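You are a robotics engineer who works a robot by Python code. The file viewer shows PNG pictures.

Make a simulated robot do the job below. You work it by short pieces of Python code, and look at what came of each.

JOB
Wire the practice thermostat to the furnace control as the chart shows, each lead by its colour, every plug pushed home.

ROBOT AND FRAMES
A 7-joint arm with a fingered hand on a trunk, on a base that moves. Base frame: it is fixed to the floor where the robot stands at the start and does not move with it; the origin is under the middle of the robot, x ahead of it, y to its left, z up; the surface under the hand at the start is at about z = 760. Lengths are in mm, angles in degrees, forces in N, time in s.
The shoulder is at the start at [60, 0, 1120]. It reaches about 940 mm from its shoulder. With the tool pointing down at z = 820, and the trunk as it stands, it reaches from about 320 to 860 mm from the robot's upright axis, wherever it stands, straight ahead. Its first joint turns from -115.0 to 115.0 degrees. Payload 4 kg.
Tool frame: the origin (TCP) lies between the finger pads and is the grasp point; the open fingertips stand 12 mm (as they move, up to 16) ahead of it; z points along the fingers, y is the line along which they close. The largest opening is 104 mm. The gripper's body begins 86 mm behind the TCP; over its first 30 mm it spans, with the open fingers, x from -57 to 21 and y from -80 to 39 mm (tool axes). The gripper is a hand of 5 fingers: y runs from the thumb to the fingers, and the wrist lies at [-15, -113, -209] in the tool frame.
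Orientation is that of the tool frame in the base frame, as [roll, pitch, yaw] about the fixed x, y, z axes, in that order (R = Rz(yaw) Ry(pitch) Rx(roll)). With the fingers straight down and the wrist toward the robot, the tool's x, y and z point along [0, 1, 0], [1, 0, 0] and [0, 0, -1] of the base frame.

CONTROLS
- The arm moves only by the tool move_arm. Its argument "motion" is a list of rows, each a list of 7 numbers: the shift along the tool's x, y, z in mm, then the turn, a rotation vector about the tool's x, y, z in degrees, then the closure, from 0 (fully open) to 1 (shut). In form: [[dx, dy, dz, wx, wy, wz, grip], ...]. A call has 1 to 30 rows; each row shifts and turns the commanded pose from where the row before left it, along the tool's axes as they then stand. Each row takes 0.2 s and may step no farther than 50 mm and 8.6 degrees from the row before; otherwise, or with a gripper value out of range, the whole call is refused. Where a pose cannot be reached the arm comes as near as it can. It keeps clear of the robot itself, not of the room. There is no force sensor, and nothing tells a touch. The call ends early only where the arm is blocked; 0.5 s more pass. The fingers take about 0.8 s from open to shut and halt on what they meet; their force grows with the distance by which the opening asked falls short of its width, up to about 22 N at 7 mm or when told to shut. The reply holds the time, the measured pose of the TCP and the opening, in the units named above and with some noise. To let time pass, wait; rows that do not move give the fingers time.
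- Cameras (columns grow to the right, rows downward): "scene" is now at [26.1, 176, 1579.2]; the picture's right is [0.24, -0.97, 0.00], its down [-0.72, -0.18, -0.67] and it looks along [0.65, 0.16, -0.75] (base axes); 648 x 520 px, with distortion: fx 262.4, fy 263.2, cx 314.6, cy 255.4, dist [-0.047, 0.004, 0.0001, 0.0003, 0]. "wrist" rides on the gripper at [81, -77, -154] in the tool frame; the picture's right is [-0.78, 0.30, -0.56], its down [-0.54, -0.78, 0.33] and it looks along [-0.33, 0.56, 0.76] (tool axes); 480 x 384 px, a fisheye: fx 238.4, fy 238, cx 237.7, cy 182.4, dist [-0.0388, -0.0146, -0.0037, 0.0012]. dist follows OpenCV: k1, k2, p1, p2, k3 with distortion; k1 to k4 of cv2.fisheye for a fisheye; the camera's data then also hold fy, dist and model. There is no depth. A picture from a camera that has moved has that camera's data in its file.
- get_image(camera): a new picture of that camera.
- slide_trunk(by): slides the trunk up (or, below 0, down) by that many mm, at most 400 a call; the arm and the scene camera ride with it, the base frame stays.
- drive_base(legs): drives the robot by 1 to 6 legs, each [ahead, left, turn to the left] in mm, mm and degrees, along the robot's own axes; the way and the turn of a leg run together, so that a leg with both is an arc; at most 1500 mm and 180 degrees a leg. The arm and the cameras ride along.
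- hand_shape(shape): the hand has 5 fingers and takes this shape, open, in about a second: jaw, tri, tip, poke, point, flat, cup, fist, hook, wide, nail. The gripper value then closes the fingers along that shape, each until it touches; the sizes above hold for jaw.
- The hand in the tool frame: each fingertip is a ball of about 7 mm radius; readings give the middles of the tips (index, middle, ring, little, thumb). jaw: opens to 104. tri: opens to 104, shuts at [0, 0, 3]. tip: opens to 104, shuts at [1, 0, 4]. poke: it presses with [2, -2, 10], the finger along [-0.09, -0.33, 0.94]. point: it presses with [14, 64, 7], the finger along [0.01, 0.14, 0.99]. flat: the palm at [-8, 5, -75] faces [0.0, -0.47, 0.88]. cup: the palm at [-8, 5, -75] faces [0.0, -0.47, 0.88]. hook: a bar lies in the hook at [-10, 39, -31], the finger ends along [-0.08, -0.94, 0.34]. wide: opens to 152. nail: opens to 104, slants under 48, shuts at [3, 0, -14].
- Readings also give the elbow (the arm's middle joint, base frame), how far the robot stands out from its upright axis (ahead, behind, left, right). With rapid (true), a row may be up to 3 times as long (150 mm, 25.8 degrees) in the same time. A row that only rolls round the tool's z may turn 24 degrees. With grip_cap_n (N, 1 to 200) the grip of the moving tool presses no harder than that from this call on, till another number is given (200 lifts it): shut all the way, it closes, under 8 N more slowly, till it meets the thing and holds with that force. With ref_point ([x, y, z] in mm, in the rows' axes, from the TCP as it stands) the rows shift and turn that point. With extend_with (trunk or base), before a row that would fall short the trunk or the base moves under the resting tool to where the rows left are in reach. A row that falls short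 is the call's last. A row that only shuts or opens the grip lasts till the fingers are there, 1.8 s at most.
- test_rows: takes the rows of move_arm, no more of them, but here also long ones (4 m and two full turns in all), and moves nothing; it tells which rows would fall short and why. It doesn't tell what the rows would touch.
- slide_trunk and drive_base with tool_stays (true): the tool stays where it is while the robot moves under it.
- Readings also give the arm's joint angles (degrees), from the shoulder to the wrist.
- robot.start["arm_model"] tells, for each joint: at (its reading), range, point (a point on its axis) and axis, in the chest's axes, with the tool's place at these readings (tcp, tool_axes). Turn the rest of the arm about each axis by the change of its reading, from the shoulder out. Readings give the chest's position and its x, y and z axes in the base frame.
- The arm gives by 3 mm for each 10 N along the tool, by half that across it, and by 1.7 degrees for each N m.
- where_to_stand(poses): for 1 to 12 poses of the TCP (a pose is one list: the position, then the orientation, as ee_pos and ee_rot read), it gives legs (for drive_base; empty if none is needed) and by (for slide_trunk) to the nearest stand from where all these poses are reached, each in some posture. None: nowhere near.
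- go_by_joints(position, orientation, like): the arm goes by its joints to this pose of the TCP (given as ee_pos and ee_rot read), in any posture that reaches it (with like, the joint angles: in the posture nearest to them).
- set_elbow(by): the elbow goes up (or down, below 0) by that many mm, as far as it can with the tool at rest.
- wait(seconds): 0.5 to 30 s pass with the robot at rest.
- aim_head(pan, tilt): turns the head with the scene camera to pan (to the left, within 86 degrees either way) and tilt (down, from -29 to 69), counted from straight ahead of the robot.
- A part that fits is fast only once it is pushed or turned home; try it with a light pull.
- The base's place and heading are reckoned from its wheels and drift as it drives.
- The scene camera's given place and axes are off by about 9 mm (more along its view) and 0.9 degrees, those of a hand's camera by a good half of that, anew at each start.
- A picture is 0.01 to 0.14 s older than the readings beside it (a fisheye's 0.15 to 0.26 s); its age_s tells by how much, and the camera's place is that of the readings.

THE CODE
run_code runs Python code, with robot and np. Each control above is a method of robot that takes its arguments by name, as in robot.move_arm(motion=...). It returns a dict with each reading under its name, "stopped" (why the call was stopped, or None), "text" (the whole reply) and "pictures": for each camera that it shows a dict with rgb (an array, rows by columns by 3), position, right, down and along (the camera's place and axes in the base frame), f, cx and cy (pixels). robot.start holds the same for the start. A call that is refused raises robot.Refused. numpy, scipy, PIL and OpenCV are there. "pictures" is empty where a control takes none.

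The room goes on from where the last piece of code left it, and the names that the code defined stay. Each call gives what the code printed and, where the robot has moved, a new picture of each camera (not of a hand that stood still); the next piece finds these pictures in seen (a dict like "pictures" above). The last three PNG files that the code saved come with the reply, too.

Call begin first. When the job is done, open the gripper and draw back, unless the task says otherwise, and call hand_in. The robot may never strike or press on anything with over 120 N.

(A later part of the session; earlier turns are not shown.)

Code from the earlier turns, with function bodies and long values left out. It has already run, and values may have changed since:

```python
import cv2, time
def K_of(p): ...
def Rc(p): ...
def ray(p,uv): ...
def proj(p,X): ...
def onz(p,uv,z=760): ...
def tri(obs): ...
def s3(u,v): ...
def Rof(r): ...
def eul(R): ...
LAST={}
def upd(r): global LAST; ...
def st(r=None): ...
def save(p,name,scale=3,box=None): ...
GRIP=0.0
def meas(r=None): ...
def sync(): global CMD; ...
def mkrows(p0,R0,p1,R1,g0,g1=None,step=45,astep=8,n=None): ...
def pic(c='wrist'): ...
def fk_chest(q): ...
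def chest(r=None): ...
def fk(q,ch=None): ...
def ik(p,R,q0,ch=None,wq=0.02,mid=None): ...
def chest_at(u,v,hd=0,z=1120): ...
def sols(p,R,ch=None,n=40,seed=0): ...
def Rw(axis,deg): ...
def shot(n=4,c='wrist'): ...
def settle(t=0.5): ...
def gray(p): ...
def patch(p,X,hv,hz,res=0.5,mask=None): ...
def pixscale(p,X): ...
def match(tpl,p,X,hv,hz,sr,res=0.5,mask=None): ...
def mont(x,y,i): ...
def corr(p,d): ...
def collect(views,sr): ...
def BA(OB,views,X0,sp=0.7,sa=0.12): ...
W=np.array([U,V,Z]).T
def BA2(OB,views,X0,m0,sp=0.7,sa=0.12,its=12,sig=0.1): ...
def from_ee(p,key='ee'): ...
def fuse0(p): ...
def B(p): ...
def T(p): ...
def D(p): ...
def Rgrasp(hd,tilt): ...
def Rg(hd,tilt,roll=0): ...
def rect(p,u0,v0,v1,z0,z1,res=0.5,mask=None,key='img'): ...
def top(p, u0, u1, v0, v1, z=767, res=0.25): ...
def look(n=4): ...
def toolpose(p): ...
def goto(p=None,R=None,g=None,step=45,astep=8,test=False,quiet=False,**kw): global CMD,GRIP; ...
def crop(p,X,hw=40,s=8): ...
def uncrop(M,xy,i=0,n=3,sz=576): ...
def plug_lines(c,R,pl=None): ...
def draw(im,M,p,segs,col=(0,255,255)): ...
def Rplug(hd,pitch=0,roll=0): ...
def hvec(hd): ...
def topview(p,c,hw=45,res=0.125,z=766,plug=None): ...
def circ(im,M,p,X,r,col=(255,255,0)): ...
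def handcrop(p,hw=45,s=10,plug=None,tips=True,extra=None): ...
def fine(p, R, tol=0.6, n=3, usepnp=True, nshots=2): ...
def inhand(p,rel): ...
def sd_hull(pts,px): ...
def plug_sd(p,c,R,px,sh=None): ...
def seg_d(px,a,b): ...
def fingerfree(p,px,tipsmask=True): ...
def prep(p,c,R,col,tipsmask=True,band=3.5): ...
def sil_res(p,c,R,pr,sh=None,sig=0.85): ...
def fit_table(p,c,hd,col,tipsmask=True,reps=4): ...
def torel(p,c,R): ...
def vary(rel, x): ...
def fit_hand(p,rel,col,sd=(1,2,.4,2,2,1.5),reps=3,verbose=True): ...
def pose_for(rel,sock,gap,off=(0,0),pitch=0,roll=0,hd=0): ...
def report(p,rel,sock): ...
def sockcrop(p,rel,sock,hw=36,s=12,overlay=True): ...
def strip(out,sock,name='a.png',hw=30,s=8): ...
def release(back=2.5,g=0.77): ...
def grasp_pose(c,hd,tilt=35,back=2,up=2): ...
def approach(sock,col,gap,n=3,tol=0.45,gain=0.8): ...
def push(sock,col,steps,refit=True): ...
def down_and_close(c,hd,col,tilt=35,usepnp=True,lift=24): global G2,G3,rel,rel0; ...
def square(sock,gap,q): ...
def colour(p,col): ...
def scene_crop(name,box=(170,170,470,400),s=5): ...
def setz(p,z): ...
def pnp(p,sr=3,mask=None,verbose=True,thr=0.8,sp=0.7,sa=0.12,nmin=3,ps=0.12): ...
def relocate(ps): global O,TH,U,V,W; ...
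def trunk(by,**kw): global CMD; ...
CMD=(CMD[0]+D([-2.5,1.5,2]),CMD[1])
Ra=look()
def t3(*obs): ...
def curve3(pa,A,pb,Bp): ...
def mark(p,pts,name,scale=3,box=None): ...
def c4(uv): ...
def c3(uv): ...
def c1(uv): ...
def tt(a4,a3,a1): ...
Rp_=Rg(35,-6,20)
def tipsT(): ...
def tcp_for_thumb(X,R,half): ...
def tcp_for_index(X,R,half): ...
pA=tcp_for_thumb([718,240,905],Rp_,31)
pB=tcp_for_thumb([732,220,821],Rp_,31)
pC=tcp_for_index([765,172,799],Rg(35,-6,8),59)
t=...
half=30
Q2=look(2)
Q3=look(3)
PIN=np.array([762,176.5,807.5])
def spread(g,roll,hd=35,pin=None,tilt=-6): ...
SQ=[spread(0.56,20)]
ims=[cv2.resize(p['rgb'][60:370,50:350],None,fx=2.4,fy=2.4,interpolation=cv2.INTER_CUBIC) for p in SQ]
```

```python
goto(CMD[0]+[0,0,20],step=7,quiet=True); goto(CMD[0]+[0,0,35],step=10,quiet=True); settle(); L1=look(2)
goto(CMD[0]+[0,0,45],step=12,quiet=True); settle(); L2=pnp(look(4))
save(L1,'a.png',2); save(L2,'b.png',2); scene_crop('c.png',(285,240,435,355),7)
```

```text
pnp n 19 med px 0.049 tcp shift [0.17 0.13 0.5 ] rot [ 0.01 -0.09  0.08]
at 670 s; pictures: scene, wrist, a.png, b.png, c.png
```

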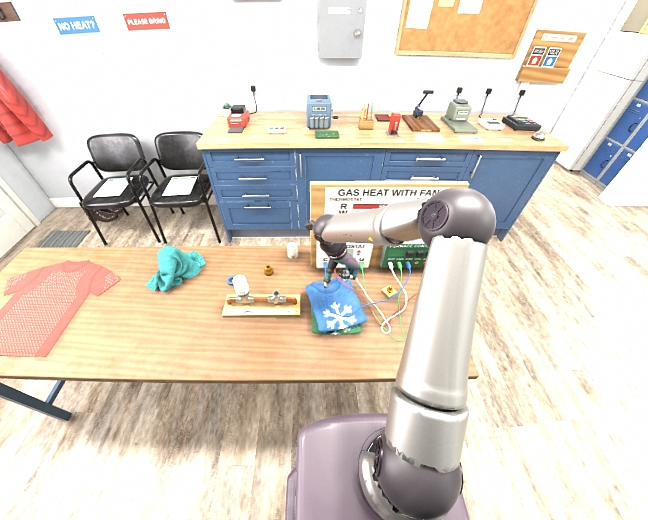

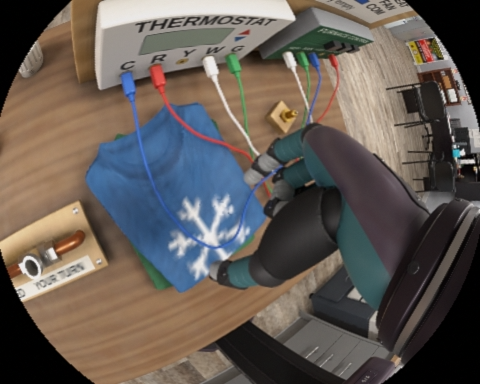

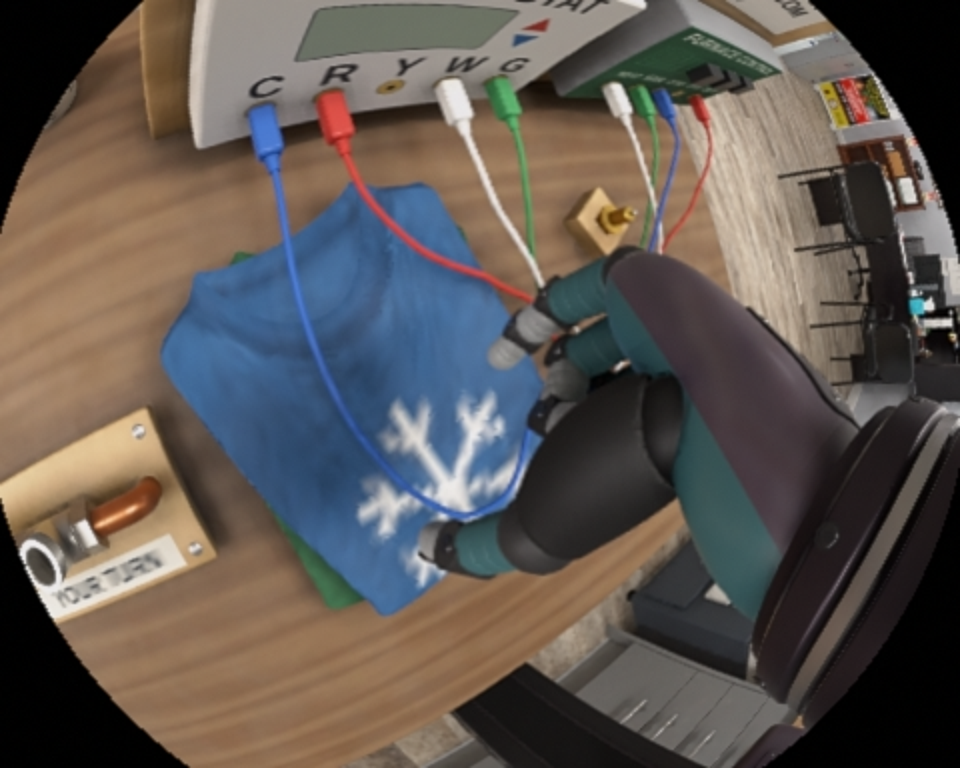

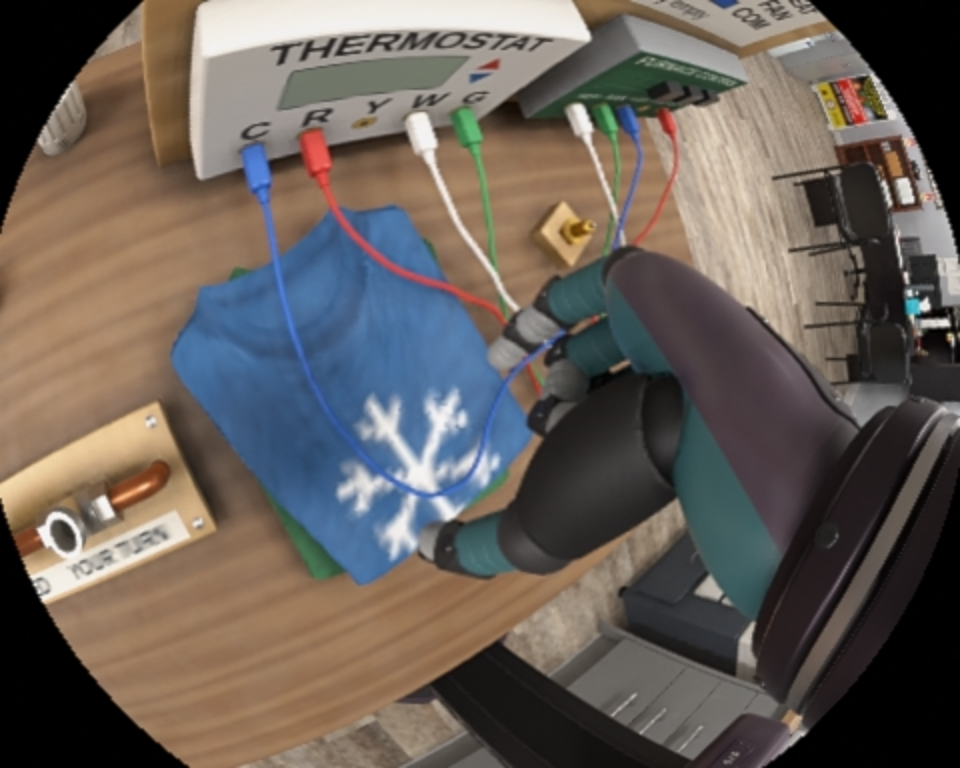

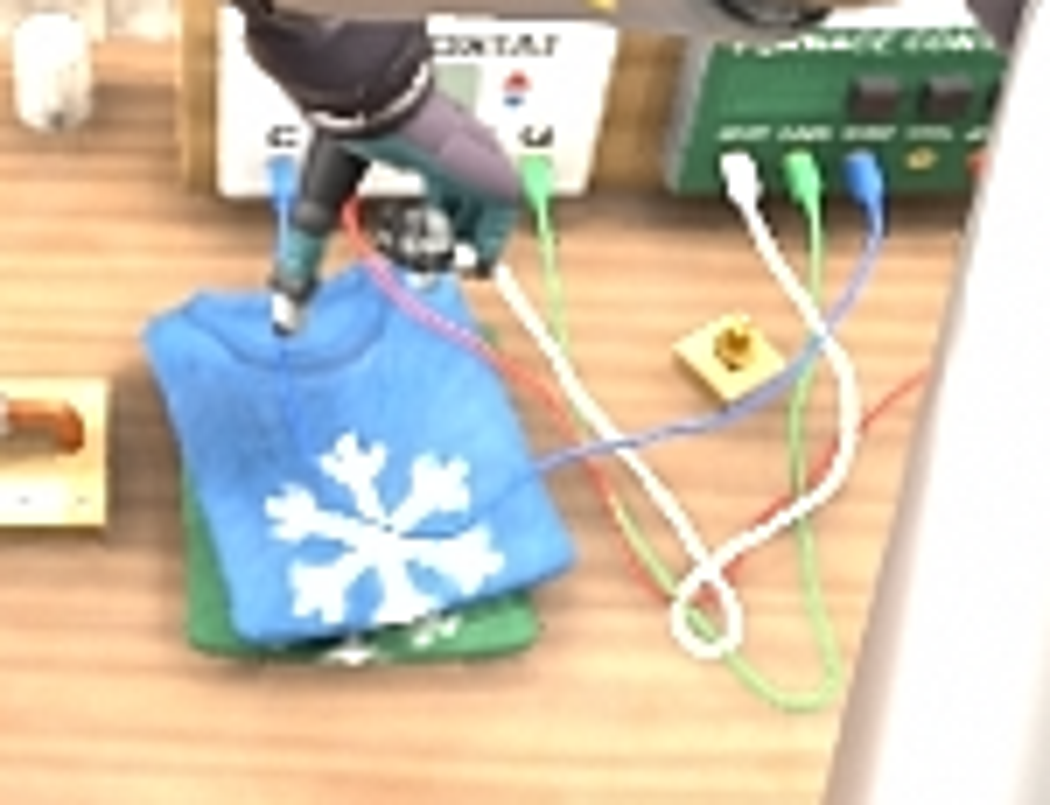

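```python
def grid(p,z=792):
    im=top(p,600,920,40,350,z=z,res=0.45).copy()
    for u in range(600,921,50): cv2.line(im,(0,int((920-u)/0.45)),(im.shape[1],int((920-u)/0.45)),(120,120,0),1); cv2.putText(im,str(u),(10,int((920-u)/0.45)+4),0,0.4,(255,255,0))
    for v in range(50,341,50): cv2.line(im,(int((350-v)/0.45),0),(int((350-v)/0.45),im.shape[0]),(120,120,0),1); cv2.putText(im,str(v),(int((350-v)/0.45)-10,20),0,0.4,(255,255,0))
    return im
save(np.hstack([grid(Ra),grid(L2)]),'a.png',1)
```

```text
at 670 s; pictures: a.png
```

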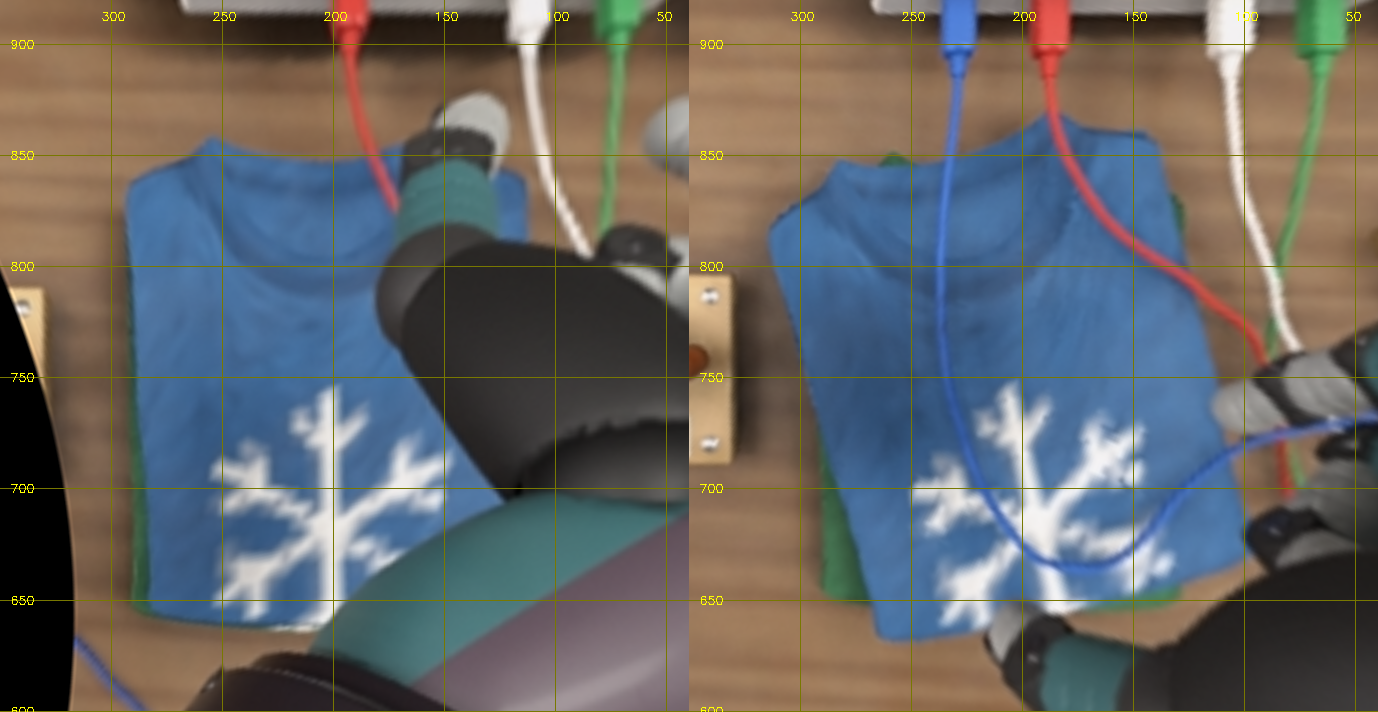

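```python
goto(CMD[0]+[0,0,25],g=0.7,step=20,quiet=True)
goto(B([780,150,945]),Rg(0,25,10),step=30,quiet=True)
goto(B([850,130,895]),Rg(0,25,15),step=20); settle(); F1=pnp(look(8)); print(T(F1['position']))
goto(B([830,0,930]),Rg(0,25,15),step=25,quiet=True)
goto(B([835,-130,895]),Rg(0,30,15),step=25); settle(); F2=pnp(look(8)); print(T(F2['position']))
def sockview(p,v0,v1):
    im=top(p,855,925,v0,v1,z=825,res=0.14).copy()
    return im
a=sockview(F1,65,260); b=sockview(F2,-195,0)
save(np.vstack([a,b]),'a.png',1); save(F1,'b.png',2.5); save(F2,'c.png',2.5)
```

```text
at [849.48 130.75 892.9 ] err [-0.52  0.75 -2.1 ] aerr [ 0.21  0.77 -0.1 ] w 27.4 q [8.5, 51.7, 21.4, 85.8, 113.6, -44.9, -26.5]
pnp n 21 med px 0.054 tcp shift [ 0.16 -0.41  0.36] rot [-0.12 -0.1  -0.  ]
[ 858.28  161.9  1073.21]
at [ 829.78 -129.56  893.1 ] err [-5.22  0.44 -1.9 ] aerr [ 0.37  0.63 -0.48] w 27.4 q [35.0, 53.2, 17.9, 84.1, 110.5, -25.5, -44.3]
pnp n 11 med px 0.03 tcp shift [-0.2  -0.1   0.46] rot [-0.01  0.08  0.02]
[ 826.07  -97.99 1071.6 ]
at 679 s; pictures: scene, wrist, a.png, b.png, c.png
```

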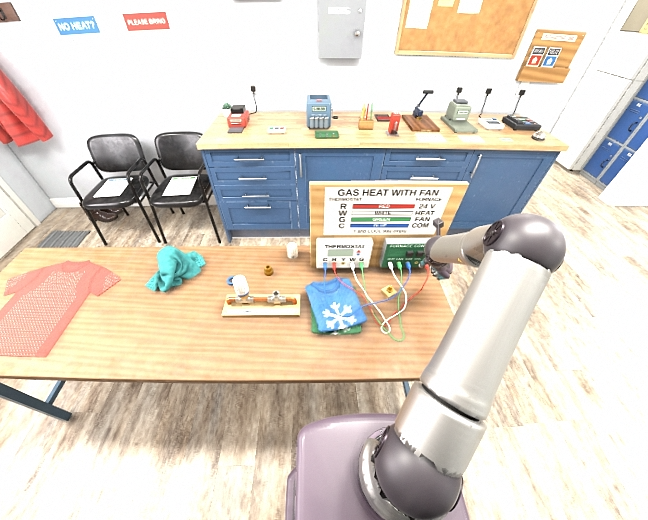

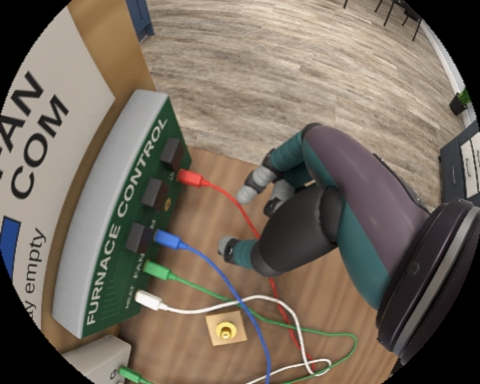

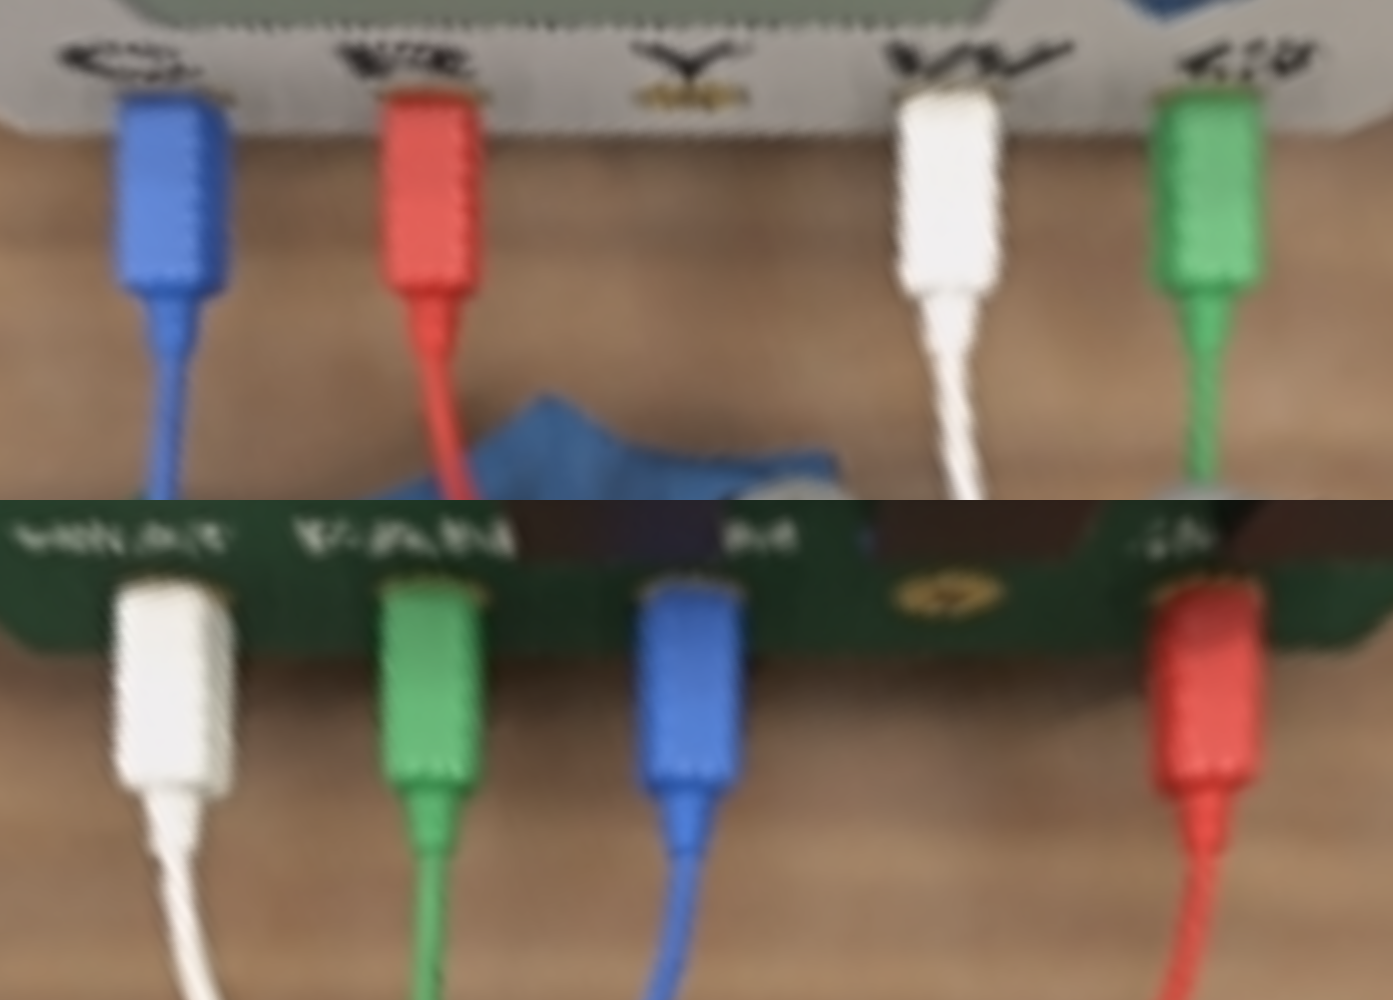

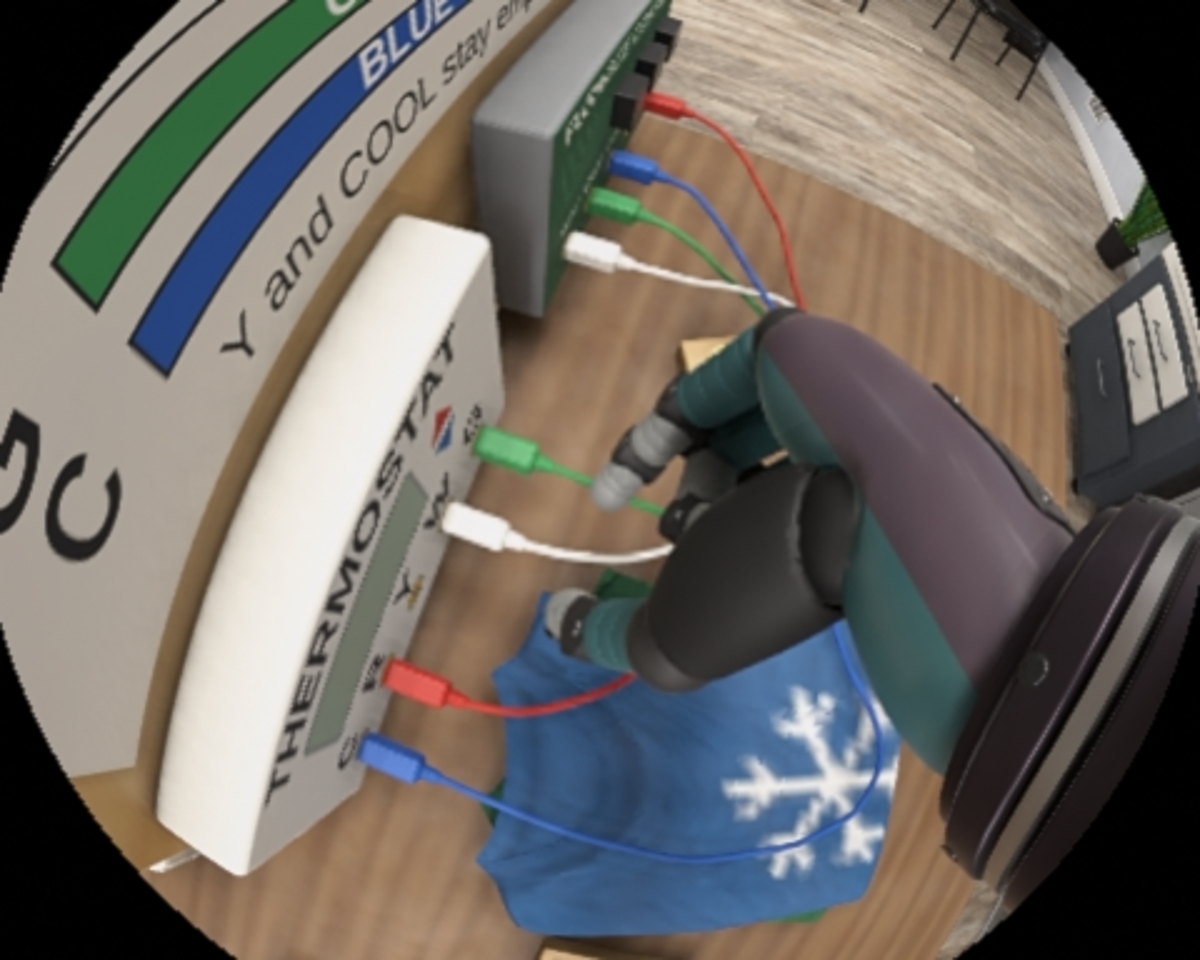

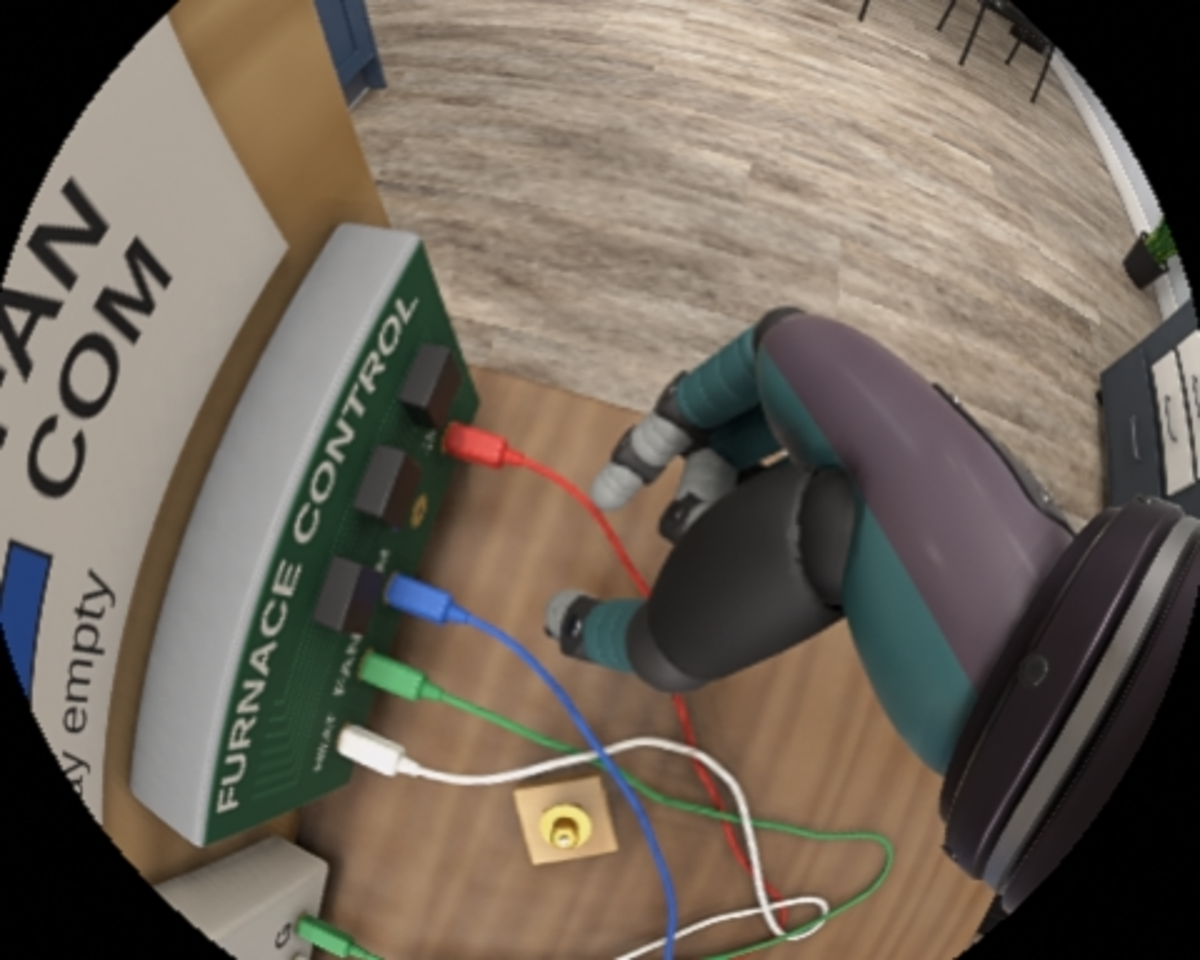

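```python
goto(B([760,-130,980]),Rg(-10,30),step=25,quiet=True)
goto(B([640,-190,1020]),Rg(-25,35),g=0.0,step=30); settle(2)
S=pic('scene'); scene_crop('a.png',(130,170,480,400),4)
p0=dict(robot.start['pictures']['scene'])
for k in ('model','dist','fy'):
    if k not in p0: p0[k]=S[k]
t0=top(p0,480,1060,-250,1000,z=770,res=1.0); t1=top(S,480,1060,-250,1000,z=770,res=1.0)
save(np.vstack([t0,t1]),'b.png',1); print(LAST['width'])
```

```text
at [ 758.3  -130.31  976.3 ] err [-1.7  -0.31 -3.7 ] aerr [ 0.36  0.54 -0.38] w 27.4 q [22.8, 36.6, 6.4, 100.3, 100.9, -36.6, -23.7]
at [ 637.04 -189.04 1017.9 ] err [-2.96  0.96 -2.1 ] aerr [ 0.21  0.45 -0.23] w 94.0 q [27.5, 23.5, 0.3, 115.4, 97.2, -36.1, -11.2]
94.3
at 684 s; pictures: scene, wrist, a.png, b.png
```

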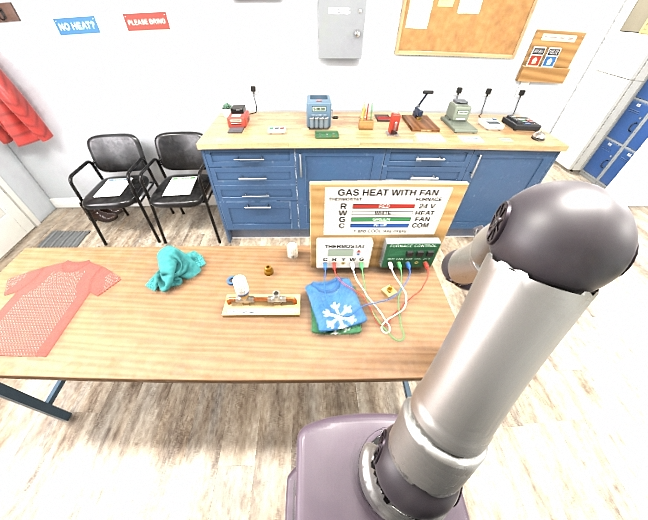

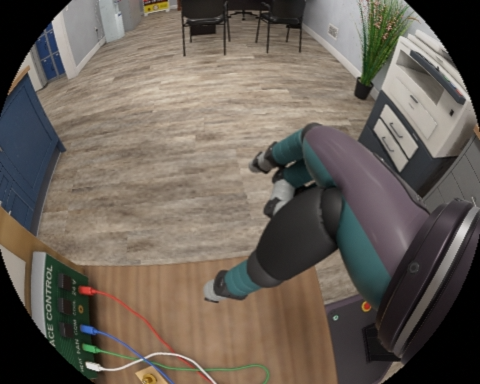

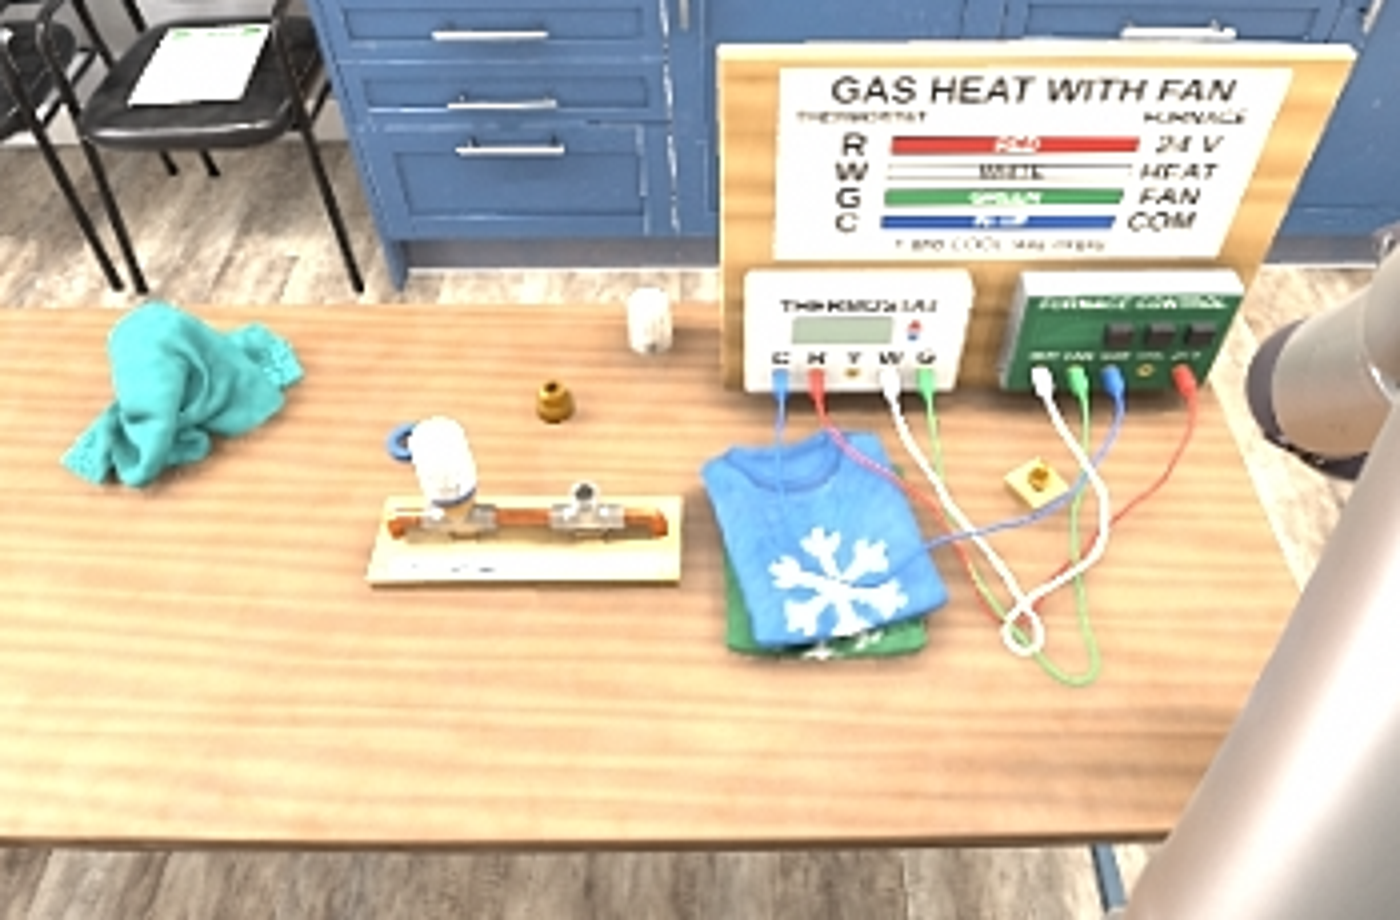

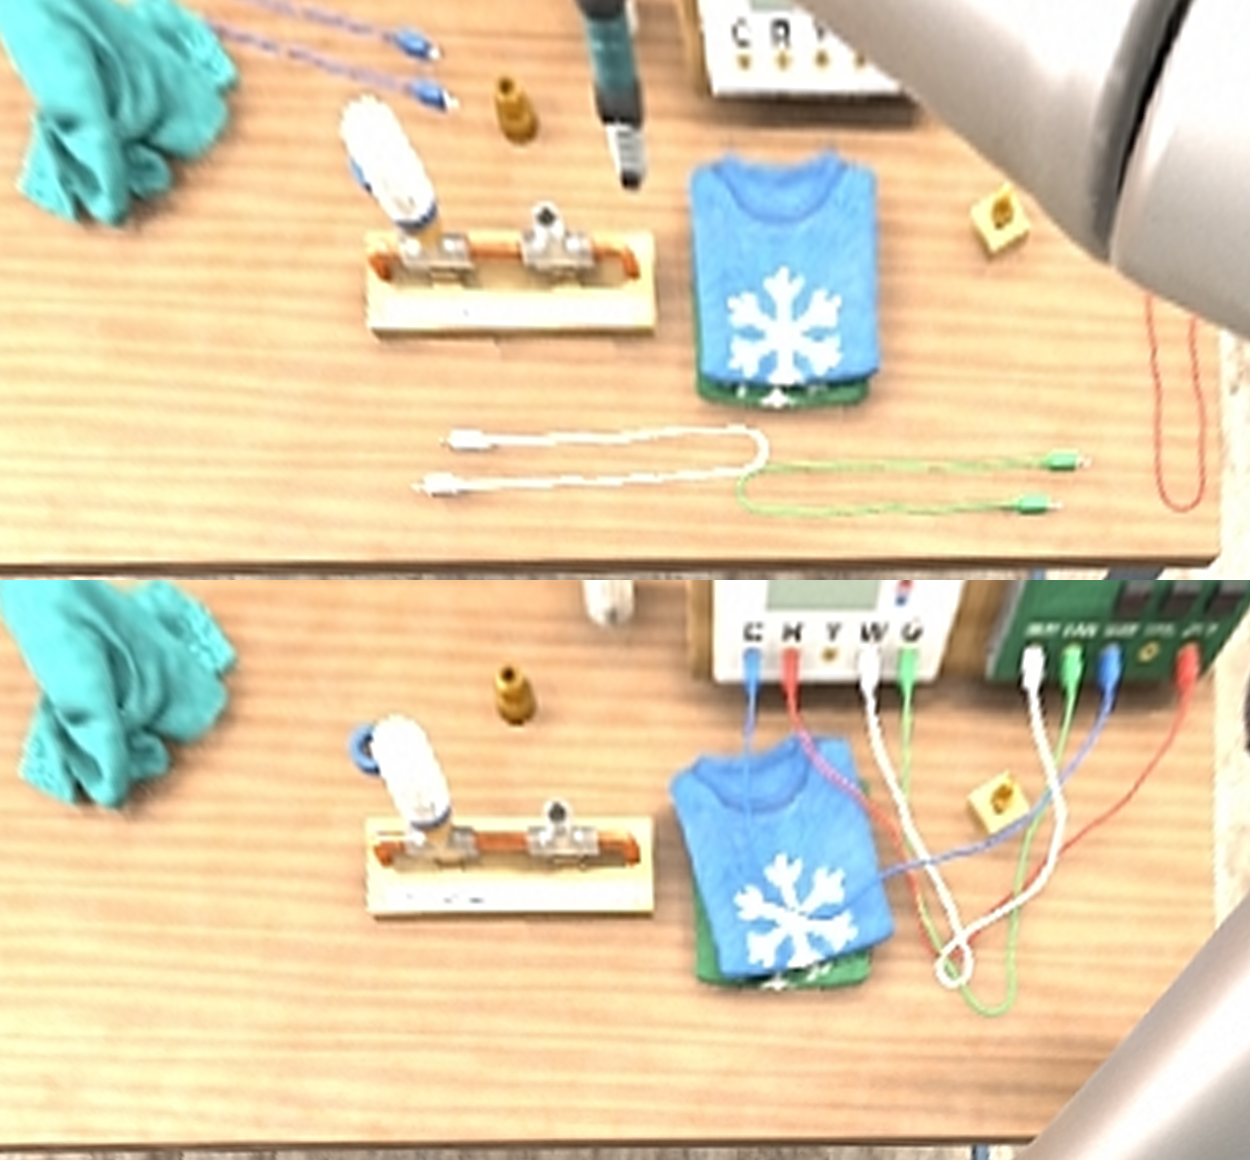

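Request:
hand_in()

```text
Handed in.
```

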